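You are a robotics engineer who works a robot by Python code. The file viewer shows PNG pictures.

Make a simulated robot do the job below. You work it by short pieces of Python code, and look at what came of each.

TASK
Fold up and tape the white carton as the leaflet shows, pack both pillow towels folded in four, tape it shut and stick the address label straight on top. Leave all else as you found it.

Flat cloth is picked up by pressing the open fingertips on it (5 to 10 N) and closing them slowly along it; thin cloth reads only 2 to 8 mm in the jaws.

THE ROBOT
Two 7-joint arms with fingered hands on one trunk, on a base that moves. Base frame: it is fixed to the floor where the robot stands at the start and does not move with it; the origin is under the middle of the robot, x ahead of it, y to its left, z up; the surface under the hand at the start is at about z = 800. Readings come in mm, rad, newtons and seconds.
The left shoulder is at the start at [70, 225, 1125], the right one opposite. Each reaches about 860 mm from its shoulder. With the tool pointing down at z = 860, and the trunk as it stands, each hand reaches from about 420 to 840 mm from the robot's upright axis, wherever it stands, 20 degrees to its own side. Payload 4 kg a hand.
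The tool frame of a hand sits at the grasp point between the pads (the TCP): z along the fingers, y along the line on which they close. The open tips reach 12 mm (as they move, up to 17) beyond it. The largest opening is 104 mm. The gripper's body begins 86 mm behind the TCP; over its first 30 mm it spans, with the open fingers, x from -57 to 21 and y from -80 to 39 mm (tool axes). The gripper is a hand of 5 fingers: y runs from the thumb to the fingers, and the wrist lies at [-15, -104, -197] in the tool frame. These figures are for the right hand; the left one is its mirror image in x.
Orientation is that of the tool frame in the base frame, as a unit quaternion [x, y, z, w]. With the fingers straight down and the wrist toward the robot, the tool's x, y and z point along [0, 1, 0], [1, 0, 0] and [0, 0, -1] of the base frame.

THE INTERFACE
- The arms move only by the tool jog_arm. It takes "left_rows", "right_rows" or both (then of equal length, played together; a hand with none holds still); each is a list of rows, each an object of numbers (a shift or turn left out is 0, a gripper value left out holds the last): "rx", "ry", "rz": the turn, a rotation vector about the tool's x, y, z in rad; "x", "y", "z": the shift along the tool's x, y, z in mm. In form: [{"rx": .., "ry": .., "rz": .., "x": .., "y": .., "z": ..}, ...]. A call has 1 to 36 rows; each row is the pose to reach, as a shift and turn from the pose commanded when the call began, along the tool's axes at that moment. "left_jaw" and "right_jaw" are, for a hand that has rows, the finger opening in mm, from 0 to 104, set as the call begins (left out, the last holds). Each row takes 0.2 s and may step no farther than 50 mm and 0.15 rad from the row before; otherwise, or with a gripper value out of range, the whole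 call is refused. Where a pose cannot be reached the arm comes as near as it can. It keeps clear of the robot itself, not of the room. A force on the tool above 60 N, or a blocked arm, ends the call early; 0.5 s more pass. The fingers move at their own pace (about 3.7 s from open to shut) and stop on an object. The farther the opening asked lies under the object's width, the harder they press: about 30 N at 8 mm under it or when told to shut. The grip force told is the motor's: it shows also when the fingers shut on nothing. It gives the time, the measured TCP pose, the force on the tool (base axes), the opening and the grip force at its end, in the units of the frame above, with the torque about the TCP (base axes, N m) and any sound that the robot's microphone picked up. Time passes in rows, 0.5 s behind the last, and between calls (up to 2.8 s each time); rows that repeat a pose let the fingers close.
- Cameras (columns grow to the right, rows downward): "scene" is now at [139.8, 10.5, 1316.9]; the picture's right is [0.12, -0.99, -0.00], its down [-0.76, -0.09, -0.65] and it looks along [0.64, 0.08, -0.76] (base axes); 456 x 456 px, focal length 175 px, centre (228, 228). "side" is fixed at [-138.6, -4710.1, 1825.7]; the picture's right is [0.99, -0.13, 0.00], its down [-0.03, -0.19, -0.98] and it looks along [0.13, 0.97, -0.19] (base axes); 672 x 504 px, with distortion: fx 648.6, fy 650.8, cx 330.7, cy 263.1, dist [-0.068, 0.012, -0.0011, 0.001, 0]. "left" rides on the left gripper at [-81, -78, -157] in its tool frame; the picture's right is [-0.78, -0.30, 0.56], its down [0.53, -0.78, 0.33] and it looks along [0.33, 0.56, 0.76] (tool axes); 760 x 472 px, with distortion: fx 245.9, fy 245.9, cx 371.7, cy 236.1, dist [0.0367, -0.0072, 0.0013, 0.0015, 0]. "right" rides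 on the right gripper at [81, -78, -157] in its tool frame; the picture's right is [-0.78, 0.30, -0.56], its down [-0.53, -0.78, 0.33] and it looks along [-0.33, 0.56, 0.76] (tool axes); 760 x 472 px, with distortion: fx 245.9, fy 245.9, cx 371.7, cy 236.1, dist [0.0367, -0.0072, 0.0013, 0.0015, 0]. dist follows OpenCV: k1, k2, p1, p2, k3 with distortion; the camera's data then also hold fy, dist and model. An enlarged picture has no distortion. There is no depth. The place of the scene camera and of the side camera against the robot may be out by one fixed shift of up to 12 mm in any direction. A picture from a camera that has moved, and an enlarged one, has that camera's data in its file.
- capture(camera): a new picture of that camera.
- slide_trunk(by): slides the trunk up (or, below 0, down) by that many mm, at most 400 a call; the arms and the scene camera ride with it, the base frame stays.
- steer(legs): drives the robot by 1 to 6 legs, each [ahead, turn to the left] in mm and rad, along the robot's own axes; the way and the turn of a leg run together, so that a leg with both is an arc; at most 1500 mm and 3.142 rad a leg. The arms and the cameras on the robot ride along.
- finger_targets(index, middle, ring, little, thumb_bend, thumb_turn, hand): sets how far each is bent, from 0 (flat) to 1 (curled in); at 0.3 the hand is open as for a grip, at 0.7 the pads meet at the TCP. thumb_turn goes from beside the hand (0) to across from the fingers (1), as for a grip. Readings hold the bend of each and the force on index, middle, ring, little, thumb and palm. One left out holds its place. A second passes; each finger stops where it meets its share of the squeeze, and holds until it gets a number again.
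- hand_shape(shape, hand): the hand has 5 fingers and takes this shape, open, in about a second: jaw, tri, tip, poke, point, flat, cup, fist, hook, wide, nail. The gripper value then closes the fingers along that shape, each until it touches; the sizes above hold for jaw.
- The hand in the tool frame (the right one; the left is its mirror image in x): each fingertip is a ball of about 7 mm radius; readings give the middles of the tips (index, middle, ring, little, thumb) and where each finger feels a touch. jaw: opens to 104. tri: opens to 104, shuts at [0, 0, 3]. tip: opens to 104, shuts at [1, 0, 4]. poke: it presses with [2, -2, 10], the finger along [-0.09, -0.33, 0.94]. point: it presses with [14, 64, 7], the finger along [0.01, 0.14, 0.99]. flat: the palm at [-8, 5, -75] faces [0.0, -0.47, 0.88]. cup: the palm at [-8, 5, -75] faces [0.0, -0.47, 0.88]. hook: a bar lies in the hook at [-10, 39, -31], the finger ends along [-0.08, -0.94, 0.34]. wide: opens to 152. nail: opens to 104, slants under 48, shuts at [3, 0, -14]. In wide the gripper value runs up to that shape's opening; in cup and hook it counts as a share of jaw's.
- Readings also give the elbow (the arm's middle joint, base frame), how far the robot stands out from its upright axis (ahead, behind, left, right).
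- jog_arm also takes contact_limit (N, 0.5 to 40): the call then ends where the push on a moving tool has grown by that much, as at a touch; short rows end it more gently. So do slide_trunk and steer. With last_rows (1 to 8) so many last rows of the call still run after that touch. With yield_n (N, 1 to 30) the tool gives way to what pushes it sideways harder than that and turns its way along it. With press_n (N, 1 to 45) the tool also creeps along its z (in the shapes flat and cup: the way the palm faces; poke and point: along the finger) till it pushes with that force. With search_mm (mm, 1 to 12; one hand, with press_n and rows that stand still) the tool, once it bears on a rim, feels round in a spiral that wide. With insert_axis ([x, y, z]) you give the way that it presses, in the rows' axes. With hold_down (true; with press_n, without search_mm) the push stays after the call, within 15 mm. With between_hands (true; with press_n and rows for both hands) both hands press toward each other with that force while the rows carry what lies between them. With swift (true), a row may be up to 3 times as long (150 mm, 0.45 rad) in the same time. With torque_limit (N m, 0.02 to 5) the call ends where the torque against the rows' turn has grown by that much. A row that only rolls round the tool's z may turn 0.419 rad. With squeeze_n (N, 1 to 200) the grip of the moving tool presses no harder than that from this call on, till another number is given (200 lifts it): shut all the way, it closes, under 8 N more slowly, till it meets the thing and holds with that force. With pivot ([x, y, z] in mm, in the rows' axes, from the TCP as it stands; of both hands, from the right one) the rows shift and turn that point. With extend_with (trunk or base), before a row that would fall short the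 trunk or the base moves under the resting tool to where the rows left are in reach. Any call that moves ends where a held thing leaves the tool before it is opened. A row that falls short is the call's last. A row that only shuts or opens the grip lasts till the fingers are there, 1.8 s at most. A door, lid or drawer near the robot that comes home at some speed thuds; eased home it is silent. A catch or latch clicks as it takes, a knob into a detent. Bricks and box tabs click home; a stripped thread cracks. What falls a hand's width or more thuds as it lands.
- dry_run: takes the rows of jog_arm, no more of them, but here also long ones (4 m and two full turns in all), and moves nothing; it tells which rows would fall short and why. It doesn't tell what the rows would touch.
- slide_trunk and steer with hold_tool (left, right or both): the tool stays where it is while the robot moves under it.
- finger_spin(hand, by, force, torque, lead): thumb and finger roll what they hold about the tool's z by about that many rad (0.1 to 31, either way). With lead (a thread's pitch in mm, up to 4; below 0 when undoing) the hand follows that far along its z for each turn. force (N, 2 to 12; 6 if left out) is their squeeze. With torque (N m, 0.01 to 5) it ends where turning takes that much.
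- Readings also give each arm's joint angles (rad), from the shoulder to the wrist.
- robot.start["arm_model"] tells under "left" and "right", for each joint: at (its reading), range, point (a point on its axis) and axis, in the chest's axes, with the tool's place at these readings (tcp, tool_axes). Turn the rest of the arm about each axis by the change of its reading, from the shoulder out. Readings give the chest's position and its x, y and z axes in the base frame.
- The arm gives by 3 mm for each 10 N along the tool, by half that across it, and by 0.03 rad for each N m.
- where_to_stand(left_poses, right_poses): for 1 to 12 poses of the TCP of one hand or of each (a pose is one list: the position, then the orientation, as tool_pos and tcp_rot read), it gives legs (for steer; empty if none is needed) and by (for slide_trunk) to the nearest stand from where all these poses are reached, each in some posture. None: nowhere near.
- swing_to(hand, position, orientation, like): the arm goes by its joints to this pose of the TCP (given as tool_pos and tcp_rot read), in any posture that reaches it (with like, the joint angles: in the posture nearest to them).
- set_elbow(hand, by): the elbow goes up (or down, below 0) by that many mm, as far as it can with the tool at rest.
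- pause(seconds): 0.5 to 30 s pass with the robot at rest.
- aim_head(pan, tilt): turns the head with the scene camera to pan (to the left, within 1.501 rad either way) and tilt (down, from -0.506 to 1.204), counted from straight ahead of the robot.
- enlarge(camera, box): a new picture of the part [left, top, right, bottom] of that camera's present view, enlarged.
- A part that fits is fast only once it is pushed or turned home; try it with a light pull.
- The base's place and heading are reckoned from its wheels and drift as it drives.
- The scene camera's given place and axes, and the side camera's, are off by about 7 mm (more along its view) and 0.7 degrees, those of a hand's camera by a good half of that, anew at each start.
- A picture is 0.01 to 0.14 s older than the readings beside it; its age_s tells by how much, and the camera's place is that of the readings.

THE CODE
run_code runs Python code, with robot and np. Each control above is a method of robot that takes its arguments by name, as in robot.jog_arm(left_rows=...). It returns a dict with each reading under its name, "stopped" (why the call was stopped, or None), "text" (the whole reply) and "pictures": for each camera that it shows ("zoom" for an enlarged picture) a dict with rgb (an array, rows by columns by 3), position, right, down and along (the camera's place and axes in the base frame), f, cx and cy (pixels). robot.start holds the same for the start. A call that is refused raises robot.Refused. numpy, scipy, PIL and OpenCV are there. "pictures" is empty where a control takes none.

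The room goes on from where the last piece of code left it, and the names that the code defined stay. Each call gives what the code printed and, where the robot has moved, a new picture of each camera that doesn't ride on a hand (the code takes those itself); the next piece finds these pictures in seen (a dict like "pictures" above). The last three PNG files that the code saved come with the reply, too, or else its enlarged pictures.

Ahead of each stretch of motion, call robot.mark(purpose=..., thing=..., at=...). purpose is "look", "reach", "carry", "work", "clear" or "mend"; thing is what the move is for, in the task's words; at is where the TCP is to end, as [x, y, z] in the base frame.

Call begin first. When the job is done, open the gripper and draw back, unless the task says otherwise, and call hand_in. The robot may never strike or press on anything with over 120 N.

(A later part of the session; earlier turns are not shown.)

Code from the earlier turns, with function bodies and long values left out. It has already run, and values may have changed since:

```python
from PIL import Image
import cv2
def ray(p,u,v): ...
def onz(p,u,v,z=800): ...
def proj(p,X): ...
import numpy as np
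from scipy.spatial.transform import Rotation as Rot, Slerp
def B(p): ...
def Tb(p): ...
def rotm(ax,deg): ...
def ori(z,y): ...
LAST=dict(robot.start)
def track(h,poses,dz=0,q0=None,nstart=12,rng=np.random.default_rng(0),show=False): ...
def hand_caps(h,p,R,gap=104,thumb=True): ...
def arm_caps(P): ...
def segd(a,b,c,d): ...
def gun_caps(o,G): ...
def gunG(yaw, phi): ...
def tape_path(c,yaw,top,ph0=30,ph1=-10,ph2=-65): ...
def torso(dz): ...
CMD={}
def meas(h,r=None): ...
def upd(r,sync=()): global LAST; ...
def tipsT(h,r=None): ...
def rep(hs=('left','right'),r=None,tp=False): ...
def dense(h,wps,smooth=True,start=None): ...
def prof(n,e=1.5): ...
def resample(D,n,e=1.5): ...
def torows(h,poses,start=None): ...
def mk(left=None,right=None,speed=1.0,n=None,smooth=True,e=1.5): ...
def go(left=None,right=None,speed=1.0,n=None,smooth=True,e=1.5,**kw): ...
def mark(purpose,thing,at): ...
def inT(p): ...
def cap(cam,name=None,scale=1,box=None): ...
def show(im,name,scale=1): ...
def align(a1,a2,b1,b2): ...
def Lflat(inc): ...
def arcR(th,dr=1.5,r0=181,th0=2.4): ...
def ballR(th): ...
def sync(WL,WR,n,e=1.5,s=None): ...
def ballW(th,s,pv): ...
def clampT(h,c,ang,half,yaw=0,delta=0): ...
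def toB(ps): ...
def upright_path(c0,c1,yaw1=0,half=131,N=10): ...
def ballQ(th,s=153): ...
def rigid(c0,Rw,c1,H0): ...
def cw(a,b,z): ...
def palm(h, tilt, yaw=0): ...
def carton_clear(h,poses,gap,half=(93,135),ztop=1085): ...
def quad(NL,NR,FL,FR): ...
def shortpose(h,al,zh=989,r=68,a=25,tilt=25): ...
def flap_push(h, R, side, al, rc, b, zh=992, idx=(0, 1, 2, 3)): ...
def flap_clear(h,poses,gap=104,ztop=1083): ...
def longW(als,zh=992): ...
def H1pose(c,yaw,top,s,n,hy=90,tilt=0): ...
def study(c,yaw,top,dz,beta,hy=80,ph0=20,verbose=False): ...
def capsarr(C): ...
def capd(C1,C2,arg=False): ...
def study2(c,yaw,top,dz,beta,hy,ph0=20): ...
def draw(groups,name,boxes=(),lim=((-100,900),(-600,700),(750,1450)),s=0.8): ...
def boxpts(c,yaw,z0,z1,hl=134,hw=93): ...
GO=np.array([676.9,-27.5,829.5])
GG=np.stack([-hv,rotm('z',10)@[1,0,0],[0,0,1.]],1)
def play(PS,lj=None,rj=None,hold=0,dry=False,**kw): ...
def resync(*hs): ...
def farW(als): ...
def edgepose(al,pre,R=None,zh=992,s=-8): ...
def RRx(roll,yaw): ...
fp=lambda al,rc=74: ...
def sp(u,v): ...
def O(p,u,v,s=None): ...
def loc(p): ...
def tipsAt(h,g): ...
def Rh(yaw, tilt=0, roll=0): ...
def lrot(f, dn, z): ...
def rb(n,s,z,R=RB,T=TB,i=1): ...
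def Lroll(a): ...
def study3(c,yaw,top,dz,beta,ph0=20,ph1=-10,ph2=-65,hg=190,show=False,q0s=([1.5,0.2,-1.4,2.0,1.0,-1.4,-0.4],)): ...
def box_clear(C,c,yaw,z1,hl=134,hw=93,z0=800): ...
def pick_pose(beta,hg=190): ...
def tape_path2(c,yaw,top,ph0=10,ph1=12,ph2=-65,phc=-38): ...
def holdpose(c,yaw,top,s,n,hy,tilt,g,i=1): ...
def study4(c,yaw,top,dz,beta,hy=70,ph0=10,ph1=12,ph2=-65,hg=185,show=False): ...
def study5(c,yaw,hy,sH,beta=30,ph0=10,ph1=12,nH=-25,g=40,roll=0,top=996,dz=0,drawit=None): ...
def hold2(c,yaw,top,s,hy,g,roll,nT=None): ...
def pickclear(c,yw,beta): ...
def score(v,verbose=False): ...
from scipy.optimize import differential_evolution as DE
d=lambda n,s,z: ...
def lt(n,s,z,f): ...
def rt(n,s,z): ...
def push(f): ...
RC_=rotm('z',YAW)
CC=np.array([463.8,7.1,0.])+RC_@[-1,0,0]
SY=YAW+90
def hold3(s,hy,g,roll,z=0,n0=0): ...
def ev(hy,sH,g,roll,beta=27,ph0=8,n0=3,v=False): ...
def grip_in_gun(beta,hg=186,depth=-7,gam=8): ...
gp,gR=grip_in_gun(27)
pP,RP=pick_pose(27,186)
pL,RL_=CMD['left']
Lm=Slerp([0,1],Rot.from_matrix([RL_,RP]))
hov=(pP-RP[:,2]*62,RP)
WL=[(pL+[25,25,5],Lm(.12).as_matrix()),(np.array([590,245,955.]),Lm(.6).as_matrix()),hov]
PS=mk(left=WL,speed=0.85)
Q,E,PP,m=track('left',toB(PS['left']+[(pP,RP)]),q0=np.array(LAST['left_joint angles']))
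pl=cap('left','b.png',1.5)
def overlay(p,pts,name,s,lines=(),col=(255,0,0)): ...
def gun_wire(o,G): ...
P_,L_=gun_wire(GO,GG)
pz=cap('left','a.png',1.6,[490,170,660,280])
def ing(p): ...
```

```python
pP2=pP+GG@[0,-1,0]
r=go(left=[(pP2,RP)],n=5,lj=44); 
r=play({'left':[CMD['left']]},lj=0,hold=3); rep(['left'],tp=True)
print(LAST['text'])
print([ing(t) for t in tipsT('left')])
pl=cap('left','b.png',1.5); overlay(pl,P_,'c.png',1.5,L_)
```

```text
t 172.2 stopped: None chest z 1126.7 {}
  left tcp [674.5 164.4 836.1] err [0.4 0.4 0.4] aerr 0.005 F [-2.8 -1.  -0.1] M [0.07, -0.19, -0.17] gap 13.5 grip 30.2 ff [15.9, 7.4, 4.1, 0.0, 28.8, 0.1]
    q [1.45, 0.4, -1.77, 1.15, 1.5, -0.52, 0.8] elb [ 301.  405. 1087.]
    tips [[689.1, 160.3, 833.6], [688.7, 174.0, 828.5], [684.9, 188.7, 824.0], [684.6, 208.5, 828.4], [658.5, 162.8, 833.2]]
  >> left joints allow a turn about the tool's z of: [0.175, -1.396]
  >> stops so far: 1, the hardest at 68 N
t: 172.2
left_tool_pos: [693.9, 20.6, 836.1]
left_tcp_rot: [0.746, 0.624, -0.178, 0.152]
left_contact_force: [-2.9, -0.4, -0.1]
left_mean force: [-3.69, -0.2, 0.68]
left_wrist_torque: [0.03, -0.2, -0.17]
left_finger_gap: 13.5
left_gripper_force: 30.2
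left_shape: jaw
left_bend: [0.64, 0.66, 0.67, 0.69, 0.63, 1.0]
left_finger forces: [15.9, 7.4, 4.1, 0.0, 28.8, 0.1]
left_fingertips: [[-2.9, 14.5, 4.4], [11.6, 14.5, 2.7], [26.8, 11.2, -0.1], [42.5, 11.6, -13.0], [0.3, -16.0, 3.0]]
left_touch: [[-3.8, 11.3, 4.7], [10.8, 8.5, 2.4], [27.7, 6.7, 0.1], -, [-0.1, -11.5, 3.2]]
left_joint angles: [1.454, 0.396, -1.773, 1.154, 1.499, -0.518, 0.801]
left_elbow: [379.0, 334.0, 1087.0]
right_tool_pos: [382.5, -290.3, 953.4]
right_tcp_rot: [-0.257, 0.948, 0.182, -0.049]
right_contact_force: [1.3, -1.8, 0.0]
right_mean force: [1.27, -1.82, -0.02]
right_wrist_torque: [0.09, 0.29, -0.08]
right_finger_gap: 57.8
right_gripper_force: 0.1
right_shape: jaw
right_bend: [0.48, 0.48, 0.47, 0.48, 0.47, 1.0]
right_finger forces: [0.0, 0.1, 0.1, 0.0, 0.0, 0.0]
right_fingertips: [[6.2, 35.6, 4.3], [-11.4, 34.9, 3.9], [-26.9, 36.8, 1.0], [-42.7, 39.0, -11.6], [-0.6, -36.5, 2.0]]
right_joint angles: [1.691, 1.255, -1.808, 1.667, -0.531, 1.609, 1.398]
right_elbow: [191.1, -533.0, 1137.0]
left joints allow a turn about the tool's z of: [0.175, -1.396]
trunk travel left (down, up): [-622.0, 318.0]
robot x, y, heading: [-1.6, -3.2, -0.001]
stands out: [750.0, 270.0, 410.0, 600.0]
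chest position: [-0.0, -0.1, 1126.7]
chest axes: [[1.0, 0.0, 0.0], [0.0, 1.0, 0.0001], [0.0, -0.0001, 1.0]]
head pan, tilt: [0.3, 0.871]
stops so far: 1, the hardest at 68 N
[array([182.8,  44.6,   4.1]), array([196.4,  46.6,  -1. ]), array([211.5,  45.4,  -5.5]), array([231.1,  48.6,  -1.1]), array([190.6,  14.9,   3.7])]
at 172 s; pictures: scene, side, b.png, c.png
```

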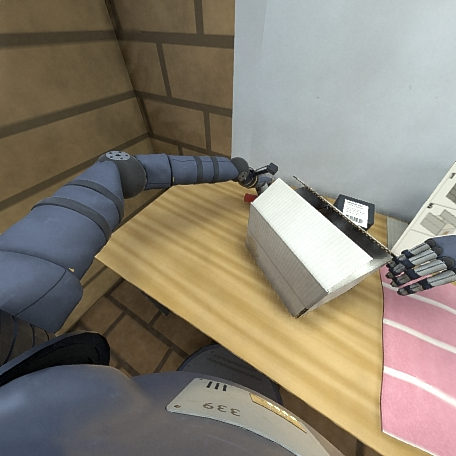

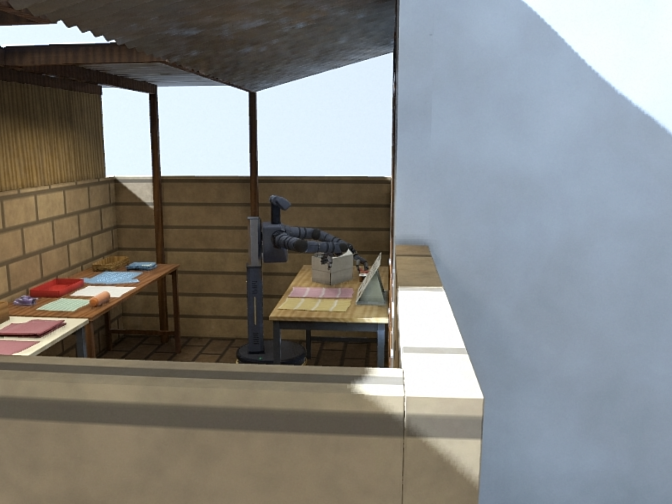

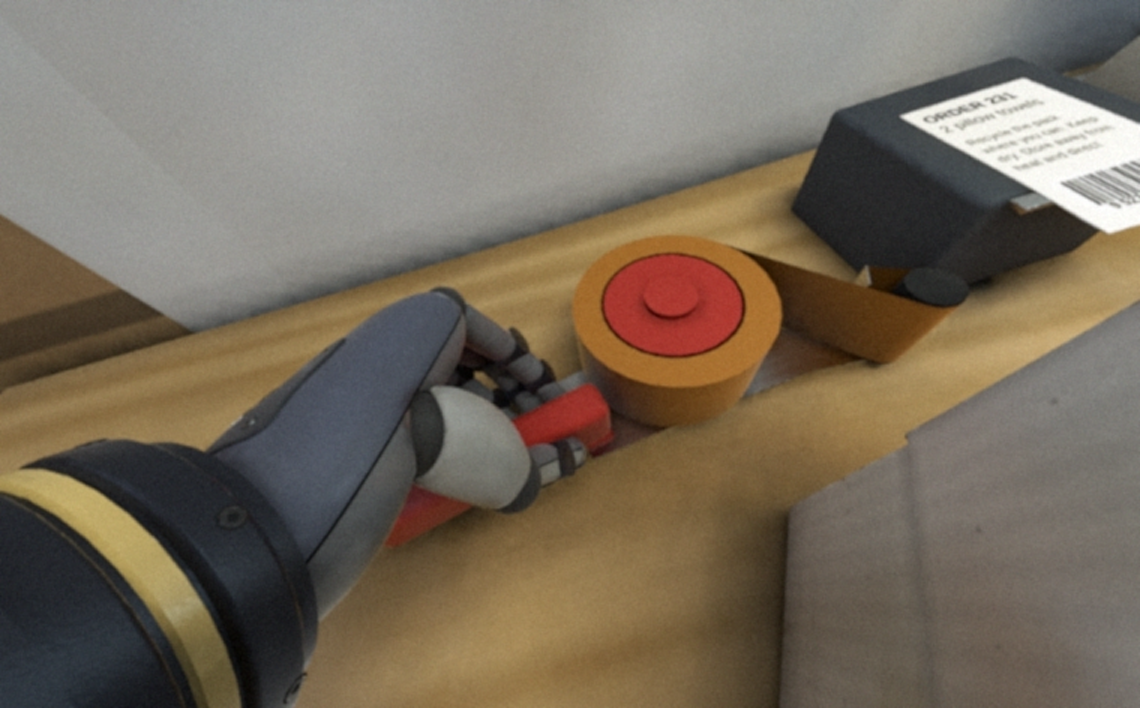

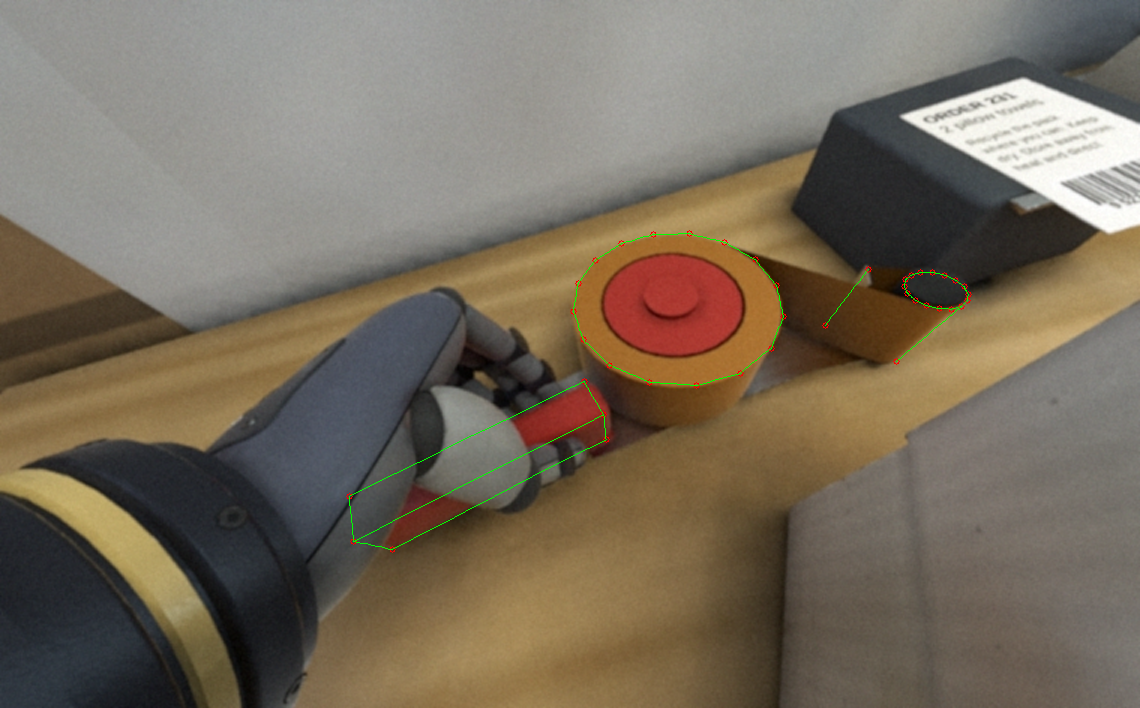

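```python
pT,RT_=meas('left')
GOg=GO+GG@[0.5,-1.5,0]
GIN=[RT_.T@(GOg-pT),RT_.T@GG]     # gun frame in tool frame
def gun_now(h='left'):
    p,R=meas(h); return p+R@GIN[0],R@GIN[1]
def tool_for(o,G): R=G@GIN[1].T; return o-R@GIN[0],R
F0=Tb(LAST['left_mean force']); M0=Tb(LAST['left_wrist_torque'])
def pitchG(G,a): return G@Rot.from_euler('y',a,degrees=True).as_matrix()
print((-pitchG(GG,10)[:,0]).round(2))
W=[tool_for(GOg+[0,0,3],pitchG(GG,8)),tool_for(GOg+[0,18,28],pitchG(GG,14))]
print([w[0].round() for w in W])
mark('carry','tape gun',W[-1][0])
r=go(left=W,n=6,hold=2); rep(['left'],tp=True); print(Tb(LAST['left_mean force'])-F0,Tb(LAST['left_wrist_torque'])-M0)
pl=cap('left','b.png',1.5); P_,L_=gun_wire(*gun_now()); overlay(pl,P_,'c.png',1.5,L_)
```

```text
[-0.2  1.   0.2]
[array([675., 162., 865.]), array([676., 175., 910.])]
t 173.9 stopped: None chest z 1127.4 {}
  left tcp [676.8 175.6 910.2] err [1.1 0.4 0.3] aerr 0.008 F [-4.9 -0.3 -4.2] M [0.19, -0.56, 0.01] gap 12.3 grip 30.2 ff [15.8, 8.0, 4.1, 0.2, 27.7, 0.0]
    q [1.68, 0.34, -1.85, 1.18, 1.47, -0.78, 0.87] elb [ 313.  390. 1156.]
    tips [[692.8, 168.7, 907.3], [690.7, 186.9, 904.5], [686.4, 204.0, 902.5], [686.3, 219.0, 912.0], [661.8, 173.1, 908.0]]
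  >> left joints allow a turn about the tool's z of: [1.222, -1.396]
  >> stops so far: 1, the hardest at 68 N
[-0.2 -0.2 -4.8] [ 0.1 -0.4  0.2]
at 174 s; pictures: scene, side, b.png, c.png
```

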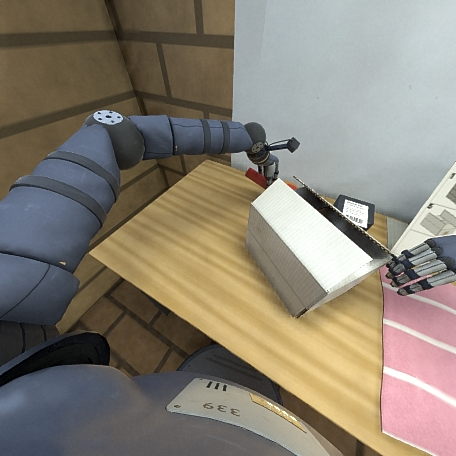

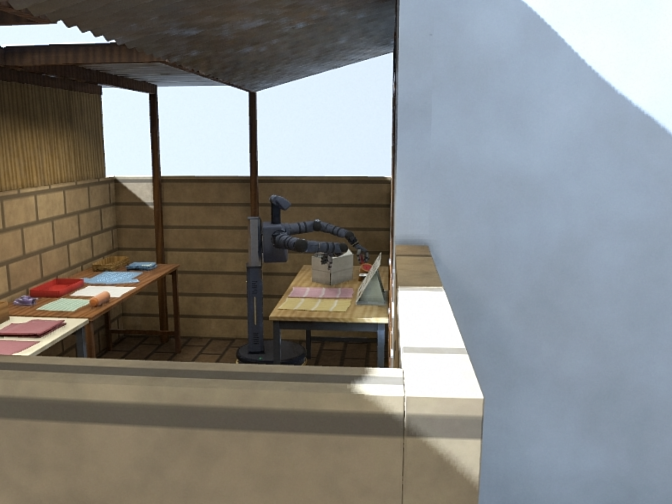

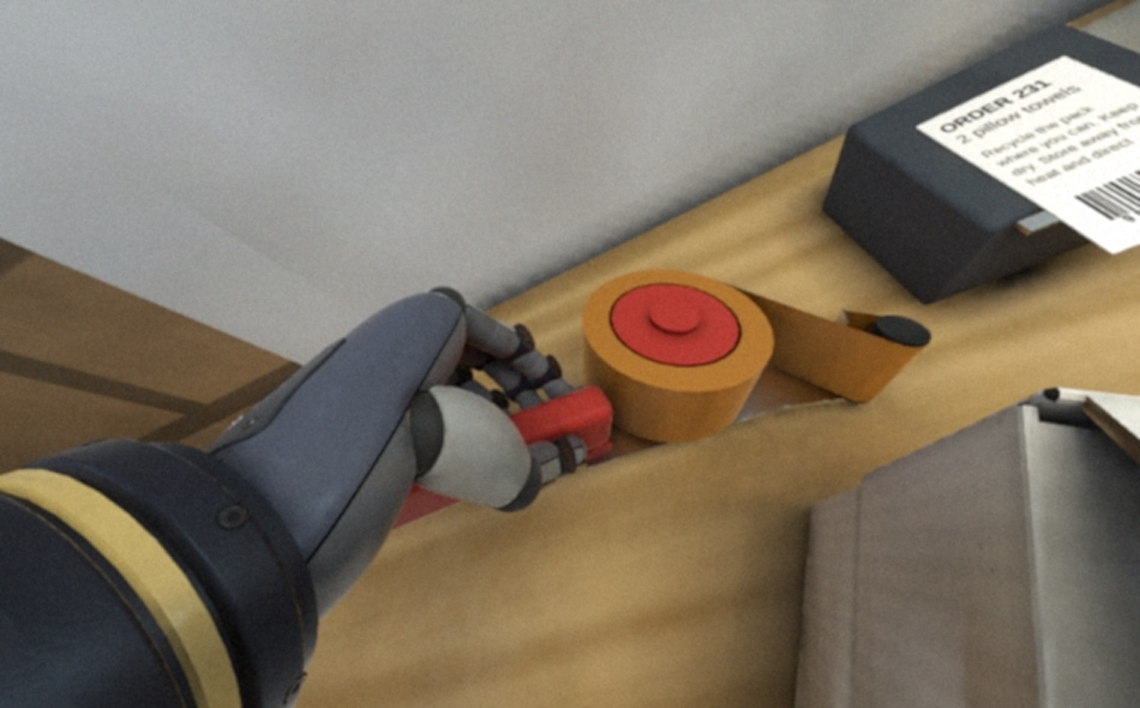

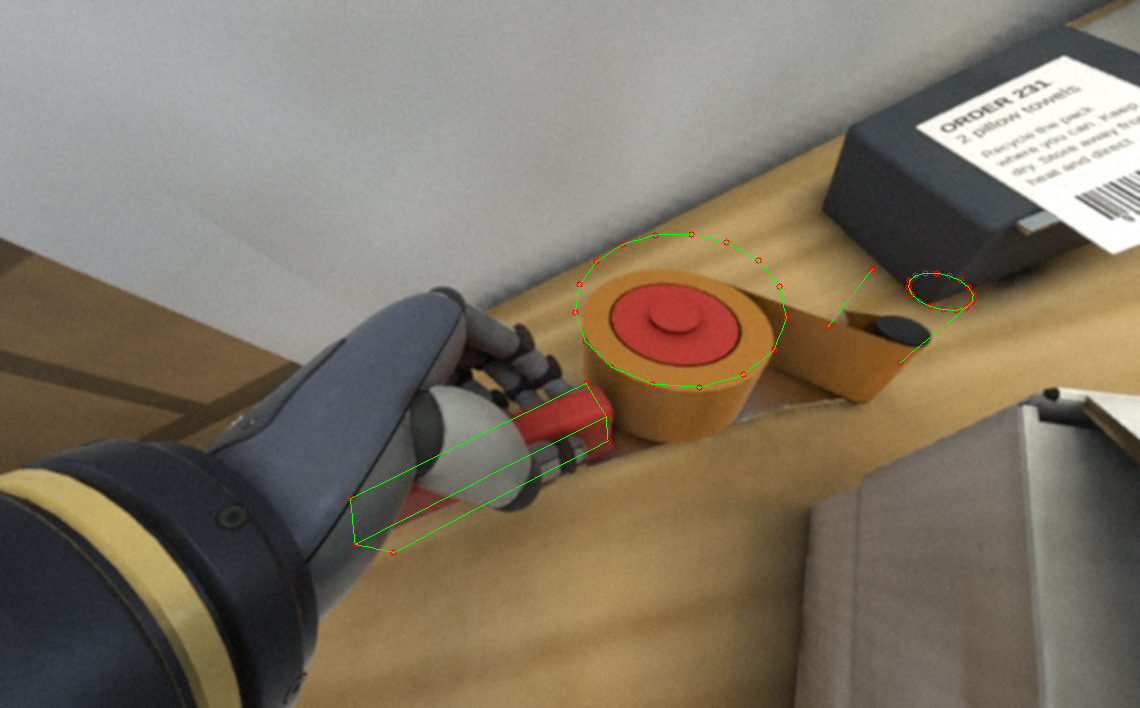

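```python
from scipy.optimize import least_squares
def gpt(o,G,h,b,c): return o+G@np.array([-h,b,c*1.])
def red_ellipse(p):
    im=p['raw']['rgb'].astype(float); r_,g_,b_=im[...,0],im[...,1],im[...,2]
    m=((r_>1.9*g_)&(r_>1.9*b_)&(r_>70)).astype(np.uint8)
    m=cv2.morphologyEx(m,cv2.MORPH_CLOSE,np.ones((3,3),np.uint8))
    cs,_=cv2.findContours(m,cv2.RETR_EXTERNAL,cv2.CHAIN_APPROX_NONE)
    best=None
    for c in cs:
        if len(c)<40: continue
        e=cv2.fitEllipse(c); fill=cv2.contourArea(c)/(np.pi*e[1][0]*e[1][1]/4)
        sc=abs(fill-1)+ (0.2 if cv2.contourArea(c)<800 else 0)
        if best is None or sc<best[0]: best=(sc,c[:,0].astype(float),e)
    return best[1],best[2]
def fit_gun(p,pts,o0,G0,circle=None,rr=None,extra=(),w0=0.02):
    # pts: list of ((h,b,c),(u,v) shown px) ; circle: contour px of the red hub face
    piv=gpt(o0,G0,190,31,0)
    def pose(x):
        R=Rot.from_rotvec(x[:3]/100).as_matrix(); return piv+R@(o0-piv)+x[3:],R@G0
    def res(x):
        o,G=pose(x); out=[]
        for g,uv in pts:
            _,u,v=O(p,*uv); out+=list(proj(p,gpt(o,G,*g))[0]-[u,v])
        for q,g,uv in extra:
            _,u,v=O(q,*uv); out+=list((proj(q,gpt(o,G,*g))[0]-[u,v])*250/q['f'])
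        if circle is not None:
            c0=gpt(o,G,105,60,HUBC)
            for u,v in circle[::max(1,len(circle)//24)]:
                a,d_=ray(p,u,v); X=a+d_*((c0-a)@G[:,2])/(d_@G[:,2]); out.append((np.linalg.norm(X-c0)-rr)*0.6)
        return np.r_[out,x[3:]*0.35,x[:3]*w0]
    s=least_squares(res,np.zeros(6)); return (*pose(s.x),s.x.round(1),np.abs(s.fun).max().round(1))
HUBC=24.5
cir,e=red_ellipse(pl); print(e)
o,G=gun_now()
for rr in (36,37,38,39):
    f=fit_gun(pl,[((0,0,25),(902,331)),((12,25,24),(843,311))],o,G,cir,rr); print(rr,f[2],f[3],f[0].round(1),np.degrees(np.arcsin(-f[1][2,0])).round(1),np.degrees(np.arcsin(f[1][2,1])).round(1))
```

```text
((449.63800048828125, 216.3275909423828), (53.476654052734375, 87.63090515136719), 100.281005859375)
36 [15.7 13.5  1.8 -1.6  1.2 -0.2] 0.5 [671.5   0.4 829.8] 23.9 -5.8
37 [15.7 15.9  1.7 -0.2  0.9 -0.8] 0.5 [671.3   0.  829.3] 24.1 -7.2
38 [15.7 18.1  1.5  1.2  0.6 -1.5] 0.8 [671.   -0.3 828.9] 24.2 -8.4
39 [15.7 20.2  1.4  2.5  0.3 -2.1] 1.3 [670.8  -0.6 828.4] 24.4 -9.6
at 174 s; pictures: none, as the robot has not moved
```

```python
def power_in_gun(psi,beta=0,h0=196):
    # psi=0: tool z along -c ; psi=28: palm flat on the +c face
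    R=Rot.from_euler('x',psi,degrees=True).as_matrix()@ori([0,0,-1],[0,1,0])
    R=Rot.from_rotvec(np.radians(beta)*np.array([0,-1,0.])).as_matrix()@R
    return np.array([-h0,31,0.])-R@[0,3,-54],R
for psi in (28,0,-30,-62):
    gp,gR=power_in_gun(psi); print(psi,'palm normal',(gR@[0,-.47,.88]).round(2),'wrist',(gp+gR@[15,-104,-197]).round())
def fist_caps(p,R):
    C=hand_caps('left',p,R,0)[:4]
    for x in (-8,11,29,45):
        C+=[(p+R@a,p+R@b,r) for a,b,r in (([x,31,-70],[x,28,-24],10),([x,28,-24],[x,-5,-24],9),([x,31,-72],[x*.6+6,-45,-118],16))]
    return C+[(p+R@[0,-32,-90],p+R@[0,-32,-40],14)]
def evP(psi,dx=0,dth=0,dz=0,ph0=15,ph2=-58,hy=87,sH=10,roll=-8,v=False):
    # base moved dx ahead and turned dth
    Rb=rotm('z',-dth); tb=lambda ps_:[(Rb@(p-[dx,0,0]),Rb@R) for p,R in toB(ps_)]; bt=lambda x:Tb(Rb.T@x+[dx,0,0])
    gp,gR=power_in_gun(psi); TP=tape_path2(CC,SY,996,ph0,5,ph2); TP[3]=(TP[3][0]-RC_@[0,20,0],TP[3][1])
    ps_=[(o+G@gp,G@gR) for o,G in TP]
    Q,E,PP,m=track('left',tb(ps_),dz,q0=np.array([1.5,0.2,-1.4,2.0,1.0,-1.0,-0.8]),show=v)
    hp=hold3(sH,hy,66,roll,0,3)
    Q2,E2,P2,m2=track('right',tb([hp]),dz,q0=np.array(LAST['right_joint angles']),show=v)
    CRr=hand_caps('right',*hp,66)+arm_caps([bt(x) for x in P2[0]])
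    cl=[(round(d),int(a[0]),int(a[1])) for d,a in (capd(gun_caps(*TP[i])+fist_caps(*ps_[i])+arm_caps([bt(x) for x in PP[i]]),CRr,True) for i in range(4))]
    dt=min(capd(arm_caps(P)[1:],torso(dz)) for P in PP)
    bc=min(box_clear(fist_caps(*x)+arm_caps([bt(y) for y in P]),CC,SY,996) for x,P in zip(ps_,PP))
    return E.round().tolist(),round(m,2),cl,round(dt),round(bc)
for psi in (28,10,-10,-30):
    for dx,dz in ((0,0),(0,-60),(50,-30)):
        print(psi,dx,dz,evP(psi,dx,0,dz))
```

```text
28 palm normal [ 0. -0. -1.] wrist [-211. -131.   76.]
0 palm normal [ 0.  -0.5 -0.9] wrist [-211.  -76.  143.]
-30 palm normal [ 0.  -0.8 -0.5] wrist [-211.   10.  177.]
-62 palm normal [ 0. -1.  0.] wrist [-211.  107.  162.]
28 0 0 ([0.0, 0.0, 0.0, 0.0, 0.0, 0.0, 0.0, 0.0, 122.0, 0.0], np.float64(0.03), [(-3, 23, 23), (-9, 20, 23), (29, 12, 7), (4, 12, 19)], 158, 55)
28 0 -60 ([0.0, 0.0, 0.0, 0.0, 0.0, 0.0, 0.0, 0.0, 0.0, 0.0], np.float64(0.31), [(2, 20, 23), (-5, 3, 23), (20, 4, 23), (4, 12, 19)], 146, 55)
28 50 -30 ([0.0, 0.0, 0.0, 0.0, 0.0, 0.0, 0.0, 0.0, 0.0, 0.0], np.float64(0.32), [(-14, 20, 23), (-14, 14, 23), (10, 3, 23), (4, 12, 19)], 106, 55)
10 0 0 ([0.0, 0.0, 0.0, 0.0, 0.0, 0.0, 0.0, 0.0, 0.0, 0.0], np.float64(0.38), [(1, 23, 23), (-5, 20, 23), (34, 3, 23), (27, 15, 2)], 111, 48)
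10 0 -60 ([0.0, 0.0, 0.0, 0.0, 0.0, 0.0, 0.0, 0.0, 0.0, 0.0], np.float64(0.37), [(6, 20, 23), (-5, 3, 23), (20, 4, 23), (27, 15, 2)], 94, 48)
10 50 -30 ([0.0, 0.0, 0.0, 0.0, 0.0, 0.0, 0.0, 0.0, 0.0, 0.0], np.float64(0.31), [(-9, 20, 23), (-13, 3, 23), (10, 3, 23), (27, 15, 2)], 58, 48)
-10 0 0 ([0.0, 0.0, 0.0, 0.0, 0.0, 0.0, 0.0, 0.0, 0.0, 0.0], np.float64(0.28), [(1, 25, 23), (-3, 22, 23), (34, 3, 23), (28, 15, 2)], 50, 46)
-10 0 -60 ([0.0, 0.0, 0.0, 0.0, 0.0, 0.0, 0.0, 0.0, 0.0, 0.0], np.float64(0.29), [(9, 19, 23), (-5, 3, 23), (20, 4, 23), (28, 15, 2)], 49, 46)
-10 50 -30 ([0.0, 0.0, 0.0, 0.0, 0.0, 0.0, 0.0, 0.0, 0.0, 0.0], np.float64(0.2), [(-10, 22, 23), (-13, 3, 23), (10, 3, 23), (28, 15, 2)], 12, 46)
-30 0 0 ([0.0, 0.0, 0.0, 0.0, 0.0, 0.0, 0.0, 0.0, 0.0, 0.0], np.float64(0.12), [(-3, 25, 23), (-8, 22, 23), (34, 3, 23), (21, 14, 2)], -6, 61)
-30 0 -60 ([0.0, 0.0, 0.0, 0.0, 0.0, 0.0, 0.0, 0.0, 0.0, 0.0], np.float64(0.16), [(4, 22, 23), (-5, 3, 23), (20, 4, 23), (21, 14, 2)], 15, 61)
-30 50 -30 ([0.0, 0.0, 0.0, 0.0, 0.0, 0.0, 0.0, 0.0, 0.0, 0.0], np.float64(0.05), [(-14, 22, 23), (-14, 16, 23), (10, 3, 23), (21, 14, 2)], -43, 61)
at 174 s; pictures: none, as the robot has not moved
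```

```python
RR_HUB=36.5
f=fit_gun(pl,[((0,0,25),(902,331)),((12,25,24),(843,311))],*gun_now(),cir,RR_HUB)
def setGIN(o,G,h='left'):
    p,R=meas(h); GIN[0]=R.T@(o-p); GIN[1]=R.T@G
setGIN(f[0],f[1]); print(GIN[0].round(1),GIN[1].round(2))
def right_on_roll(o,G,al,back=8):
    a=np.radians(al); z=G@np.array([np.cos(a),-np.sin(a),0]); R=ori(z,G[:,2])
    return gpt(o,G,105,60,0)-z*(back+3)+R[:,0]*6,R
def regrip_eval(v,verbose=False):
    n_,s_,z_,dy,ph,al=v
    G,_=gunG(SY+dy,ph); o=cw(n_,s_,z_)
    gp,gR=power_in_gun(15,5); Lp=[tool_for(o,G),(o+G@gp,G@gR)]; Rp=right_on_roll(o,G,al)
    Q,E,PP,m=track('left',toB(Lp),0,q0=np.array([1.6,0.2,-1.2,2.0,1.3,-1.0,-0.8]))
    Q2,E2,P2,m2=track('right',toB([Rp]),0,q0=np.array(LAST['right_joint angles']))
    CRr=hand_caps('right',*Rp,70)+arm_caps([Tb(x) for x in P2[0]])
    cl=min(capd(hand_caps('left',*Lp[0],50)+arm_caps([Tb(x) for x in PP[0]]),CRr),capd(hand_caps('left',*Lp[1],50)+arm_caps([Tb(x) for x in PP[1]]),CRr))
    dt=min(capd(arm_caps(P)[1:],torso(0)) for P in list(PP)+list(P2))
    bc=min(box_clear(CRr+gun_caps(o,G),CC,SY,1050,134,40),box_clear(CRr+gun_caps(o,G),CC,SY,1020))
    if verbose: print(Q.round(2).tolist(),Q2.round(2).tolist(),round(cl),round(dt),round(bc),round(m,2),round(m2,2),Rp[0].round())
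    return min(cl*2+15,dt,bc*2,m*150,m2*150)-E.max()-E2.max()-0.02*abs(z_-1000)-.1*abs(dy)-.1*abs(ph+10)
o_=DE(lambda v:-regrip_eval(v),[(-60,40),(-220,40),(980,1120),(-10,30),(-35,0),(60,95)],maxiter=15,popsize=8,seed=2,polish=False)
print(o_.x.round(1),-o_.fun); regrip_eval(o_.x,True)
```

```text
[-151.3  -10.4  119.6] [[-0.8  0.2 -0.6]
 [ 0.1  1.   0.1]
 [ 0.6  0.  -0.8]]
[  18.9   40.  1117.4   17.5  -11.2   95. ] 85.35254430666217
[[1.79, 0.34, -0.85, 1.52, 1.88, -1.22, -1.16], [1.42, 0.3, -0.73, 1.67, 1.71, -0.71, -1.55]] [[1.73, 1.1, -1.34, 1.76, -0.15, 1.09, 0.51]] 37 250 55 0.7 0.75 [ 487.  -18. 1227.]
at 174 s; pictures: none, as the robot has not moved
```

```python
for v in ([10,-40,1090,15,-12,88],[10,-80,1090,15,-12,88],[10,-120,1090,15,-15,85],[20,-80,1090,10,-15,85],[10,0,1090,15,-12,88]):
    print(v,round(regrip_eval(v,True),1))
```

```text
[[1.76, 0.3, -0.88, 1.72, 1.79, -1.12, -0.96], [1.42, 0.29, -0.86, 1.85, 1.48, -0.57, -1.27]] [[1.83, 1.35, -1.4, 1.97, -0.19, 1.14, 0.65]] 33 199 28 0.66 0.55 [ 432.  -77. 1202.]
[10, -40, 1090, 15, -12, 88] 52.5
[[1.79, 0.24, -0.89, 1.77, 1.72, -1.1, -0.85], [1.47, 0.25, -0.94, 1.9, 1.28, -0.53, -1.04]] [[1.87, 1.47, -1.42, 2.01, -0.15, 1.21, 0.65]] 33 166 28 0.61 0.5 [ 409. -110. 1202.]
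[10, -80, 1090, 15, -12, 88] 52.5
[[1.79, 0.2, -0.89, 1.82, 1.65, -1.05, -0.73], [1.47, 0.2, -0.97, 1.95, 1.04, -0.51, -0.79]] [[1.94, 1.52, -1.4, 2.01, -0.19, 1.33, 0.8]] 31 142 28 0.56 0.5 [ 389. -138. 1205.]
[10, -120, 1090, 15, -15, 85] 52.2
[[1.73, 0.24, -0.87, 1.7, 1.82, -1.08, -1.01], [1.39, 0.2, -0.86, 1.82, 1.54, -0.54, -1.34]] [[1.92, 1.44, -1.4, 2.01, -0.26, 1.19, 0.85]] 31 198 28 0.6 0.5 [ 416. -109. 1205.]
[20, -80, 1090, 10, -15, 85] 52.7
[[1.73, 0.35, -0.86, 1.67, 1.86, -1.16, -1.08], [1.36, 0.31, -0.78, 1.79, 1.64, -0.64, -1.47]] [[1.79, 1.23, -1.39, 1.91, -0.22, 1.09, 0.66]] 33 233 28 0.71 0.61 [ 455.  -44. 1202.]
[10, 0, 1090, 15, -12, 88] 52.5
at 174 s; pictures: none, as the robot has not moved
```

```python
o0,G0=gun_now()
def Gp(pitch,az,roll=0):
    # handle at elevation pitch, azimuth az ; b horizontal
    hh=rotm('z',az)@[np.cos(np.radians(pitch)),0,np.sin(np.radians(pitch))]; b=rotm('z',az-90)@[1,0,0]
    G=np.stack([-hh,b,np.cross(-hh,b)],1); return G@Rot.from_euler('x',roll,degrees=True).as_matrix()
az0=np.degrees(np.arctan2(-G0[1,0],-G0[0,0])); print(az0,(Gp(24,az0,-7).T@G0).round(2))
zc=lambda th:800+27*np.cos(np.radians(th))+12*np.sin(np.radians(th))
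GW=[(np.array([672,55,zc(44)-1.5]),Gp(44,az0-3,-5)),(np.array([672,135,zc(64)-1.]),Gp(64,az0-10,-3)),(np.array([660,185,850.]),Gp(78,az0-25)),(np.array([630,215,935.]),Gp(87,az0-50))]
PSg=[tool_for(o,G) for o,G in GW]
dn=[];prev=(o0,G0)
for o,G in GW:
    S_=Slerp([0,1],Rot.from_matrix([prev[1],G]))
    for t in (.5,1): dn.append((prev[0]+(o-prev[0])*t,S_(t).as_matrix()))
    prev=(o,G)
PS=mk(left=[tool_for(*g) for g in dn],speed=.75)
Q,E,PP,m=track('left',toB(PS['left']),q0=np.array(LAST['left_joint angles'])); print(len(Q),Q[-1].round(2).tolist(),E.max().round(1),round(m,2))
def gun_of(p,R): return p+R@GIN[0],R@GIN[1]
print([round(gun_of(*x)[0][2]) for x in PS['left']])
print([round(min(box_clear(C,CC,SY,1050,134,30),box_clear(C,CC,SY,1005))) for C in [gun_caps(*gun_of(*x))+hand_caps('left',*x,15)+arm_caps([Tb(y) for y in P]) for x,P in zip(PS['left'],PP)]])
```

```text
99.05089622811882 [[ 1.  0. -0.]
 [-0.  1.  0.]
 [ 0. -0.  1.]]
18 [1.8, 0.39, -1.43, 1.49, 1.01, -1.22, -0.24] 0.0 0.51
[828, 828, 828, 827, 826, 824, 823, 821, 825, 833, 839, 846, 857, 875, 894, 912, 929, 935]
[36, 44, 43, 40, 43, 47, 51, 52, 47, 44, 40, 37, 42, 56, 70, 83, 95, 96]
at 174 s; pictures: none, as the robot has not moved
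```

```python
mark('carry','tape gun',PS['left'][-1][0])
r=play(PS); rep(['left'],tp=True)
pl=cap('left','b.png',1.5); P_,L_=gun_wire(*gun_now()); overlay(pl,P_,'c.png',1.5,L_)
ps=cap('scene',None,2.4,[150,110,400,360]); overlay(ps,P_,'a.png',2.4,L_)
```

```text
t 178.6 stopped: None chest z 1126.7 {}
  left tcp [ 656.   196.6 1125.3] err [ 0.1  0.9 -0.1] aerr 0.005 F [ 0.9 -0.2 -4.4] M [0.07, 0.09, 0.19] gap 12.0 grip 30.1 ff [17.3, 5.6, 5.5, 0.5, 28.5, 0.0]
    q [2.16, 0.35, -1.96, 1.5, 1.3, -0.88, -0.06] elb [ 263.  383. 1297.]
    tips [[663.5, 185.3, 1115.3], [672.2, 192.2, 1129.1], [678.4, 197.0, 1144.7], [681.1, 194.5, 1163.8], [645.9, 210.6, 1123.9]]
  >> left joints allow a turn about the tool's z of: [1.571, -2.793]
  >> stops so far: 1, the hardest at 68 N
at 179 s; pictures: scene, side, b.png, c.png, a.png
```

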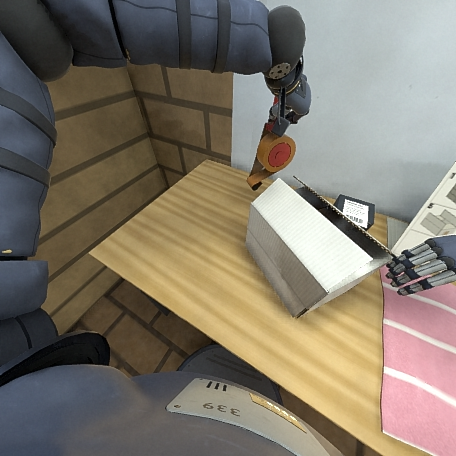

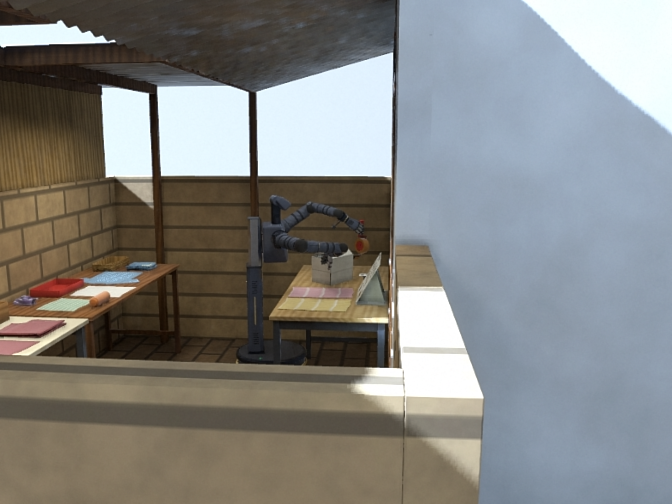

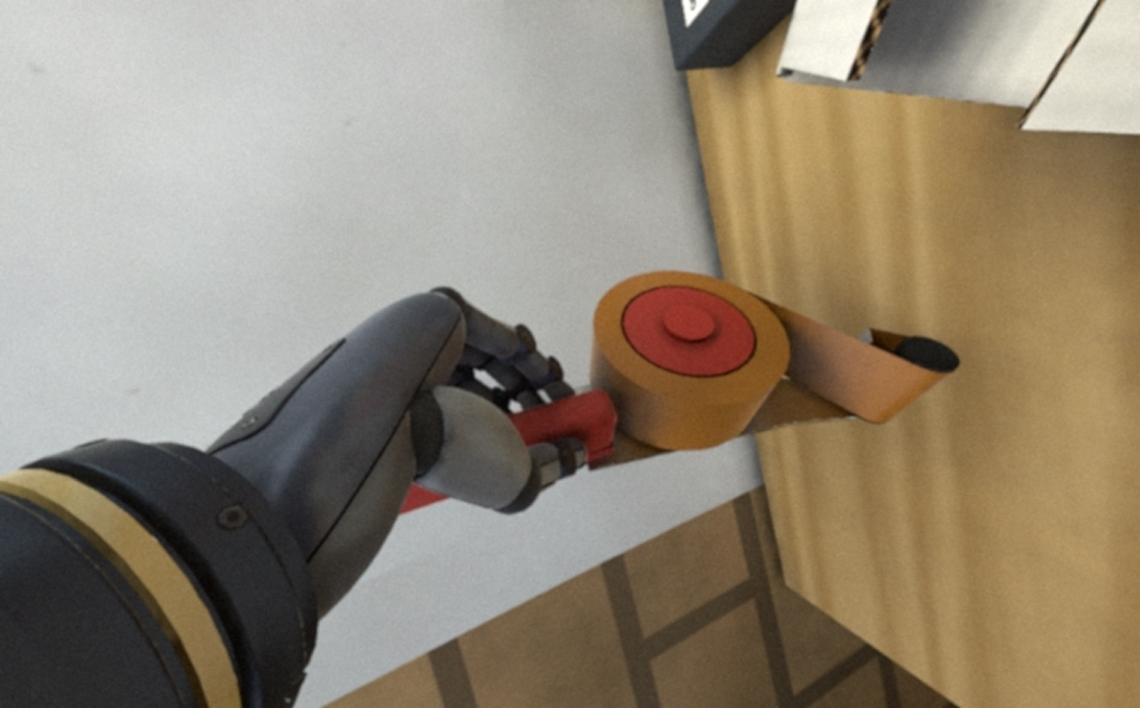

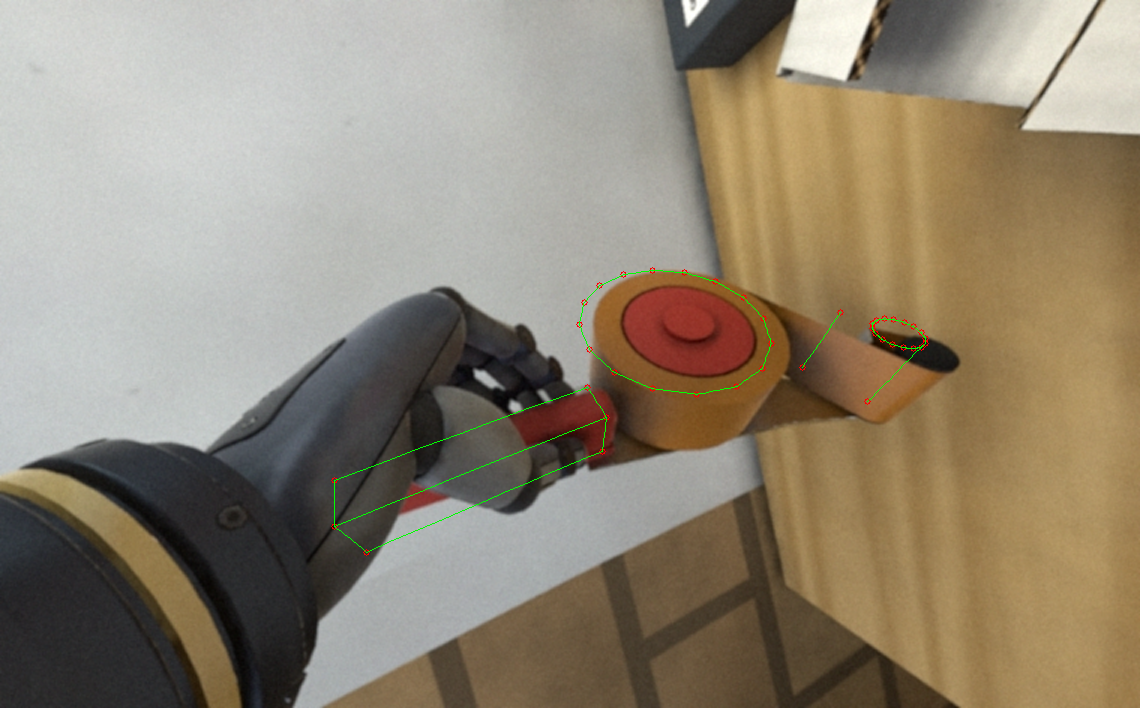

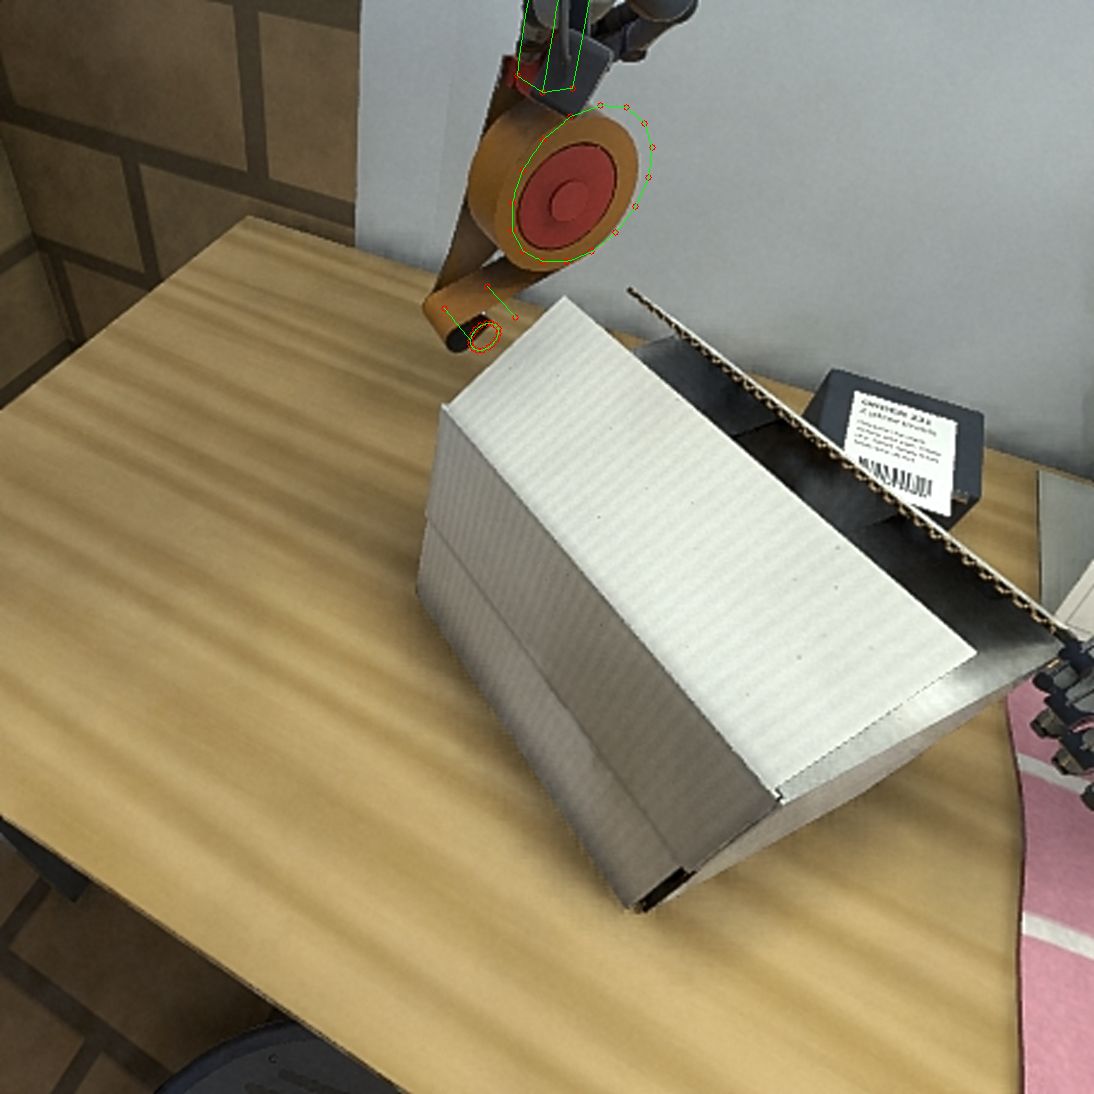

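```python
cir,e=red_ellipse(pl); print(e)
f=fit_gun(pl,[((0,0,25),(927,354)),((12,25,24),(870,329))],*gun_now(),cir,RR_HUB,extra=[(ps,(105,60,24.5),(566,195))]); print(f[2],f[3]); setGIN(f[0],f[1])
o0,G0=gun_now(); print(o0.round(),G0.round(2))
oR=cw(20,-80,1088); GR,_=gunG(SY+10,-15)
S_=Slerp([0,1],Rot.from_matrix([G0,GR]))
GW=[(np.array([585,200,1030.]),S_(.25).as_matrix()),(np.array([520,110,1090.]),S_(.6).as_matrix()),(oR,GR)]
WL=[tool_for(*g) for g in GW]
pG,RG_=right_on_roll(oR,GR,85); pS=pG-RG_[:,2]*75
pR,RR_=CMD['right']; Sr=Slerp([0,1],Rot.from_matrix([RR_,RG_]))
WR=[(pR+[-5,-30,70],Sr(.2).as_matrix()),((pR+pS)/2+[0,-45,40],Sr(.6).as_matrix()),(pS,RG_)]
PS=sync(WL,WR,20)
QL,E,PL_,m=track('left',toB(PS['left']),q0=np.array(LAST['left_joint angles'])); print(QL[-1].round(2).tolist(),E.max().round(1),round(m,2))
QR,E,PR_,m=track('right',toB(PS['right']),q0=np.array(LAST['right_joint angles'])); print(QR[-1].round(2).tolist(),E.max().round(1),round(m,2),pS.round())
def cclear(C): return round(min(box_clear(C,CC,SY,1050,134,30),box_clear(C,CC,SY,1022,134,60),box_clear(C,CC,SY,998)))
print([cclear(gun_caps(*gun_of(*x))) for x in PS['left']]); print([cclear(hand_caps('right',*x,70)) for x in PS['right']])
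print([round(capd(gun_caps(*gun_of(*a)),hand_caps('right',*b,80))) for a,b in zip(PS['left'],PS['right'])])
play(PS,dry=True);
```

```text
((458.6097106933594, 220.6952667236328), (57.76444625854492, 90.51901245117188), 104.13887786865234)
[ 4.7  5.8 -5.7 -1.   0.6 -1.9] 1.8
[619. 227. 936.] [[-0.1  0.7 -0.7]
 [ 0.  -0.7 -0.7]
 [-1.  -0.1  0.1]]
[1.71, 0.26, -0.87, 1.74, 1.78, -1.01, -0.9] 0.0 0.66
[1.67, 1.59, -1.04, 1.97, -0.2, 1.38, 0.9] 0.0 0.3 [ 387. -173. 1229.]
[93, 89, 83, 77, 70, 64, 59, 48, 35, 25, 22, 26, 26, 26, 26, 26, 27, 27, 26, 26]
[-2, 10, 20, 29, 38, 47, 53, 63, 71, 81, 94, 109, 122, 133, 141, 149, 156, 164, 172, 175]
[358, 358, 357, 355, 351, 344, 336, 325, 312, 297, 280, 261, 241, 218, 188, 153, 115, 77, 43, 33]
dry 20 rows: every row is in reach
at 179 s; pictures: scene, side
```

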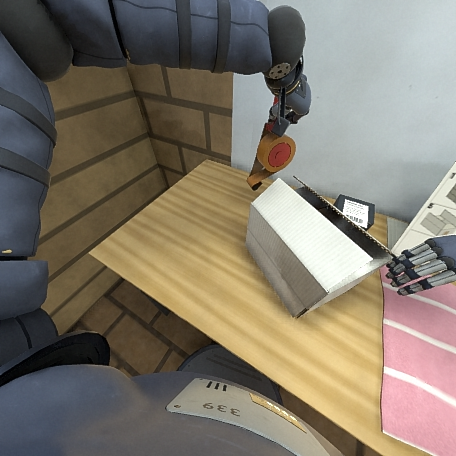

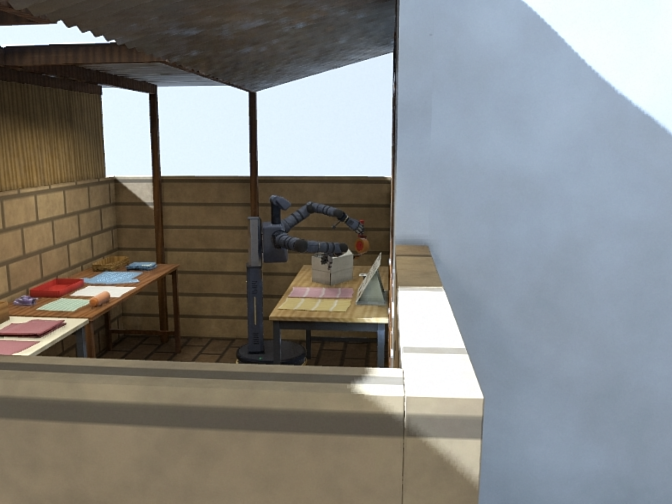

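```python
mark('carry','tape gun',PS['left'][-1][0])
r=play(PS,rj=86); rep(tp=True)
P_,L_=gun_wire(*gun_now())
pl=cap('left'); overlay(pl,P_,'b.png',1.5,L_)
pr=cap('right'); overlay(pr,P_,'c.png',1.5,L_)
ps=cap('scene',None,2.4,[180,30,430,280]); overlay(ps,P_,'a.png',2.4,L_)
```

```text
t 183.3 stopped: None chest z 1126.8 {}
  left tcp [ 434.7  -49.6 1283.5] err [0.2 1.1 1. ] aerr 0.006 F [-2.2 -1.7 -3.8] M [0.26, 0.18, 0.18] gap 12.1 grip 30.5 ff [16.4, 6.2, 5.4, 1.0, 29.7, 0.0]
    q [2.02, 0.42, -1.28, 1.75, 2.17, -0.69, -1.08] elb [ 267.  407. 1265.]
    tips [[426.2, -64.0, 1279.8], [436.6, -64.3, 1292.4], [444.4, -63.3, 1307.9], [444.7, -58.9, 1327.6], [443.7, -37.4, 1276.8]]
  right tcp [ 386.  -171.8 1228.9] err [-0.9  1.1  0.2] aerr 0.011 F [ 3.9 -0.9  1.1] M [-0.06, 0.25, 0.06] gap 87.0 grip 0.0 ff [0.0, 0.0, 0.0, 0.0, 0.1, 0.0]
    q [2.0, 1.58, -1.36, 1.98, -0.21, 1.38, 0.91] elb [ 196. -526. 1137.]
    tips [[341.1, -149.6, 1222.0], [343.7, -144.8, 1238.2], [343.9, -140.5, 1253.2], [339.8, -151.4, 1275.2], [433.4, -190.2, 1228.3]]
  >> left joints allow a turn about the tool's z of: [2.618, -0.349]
  >> right joints allow a turn about the tool's z of: [1.92, -2.618]
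  >> stops so far: 1, the hardest at 68 N
at 183 s; pictures: scene, side, b.png, c.png, a.png
```

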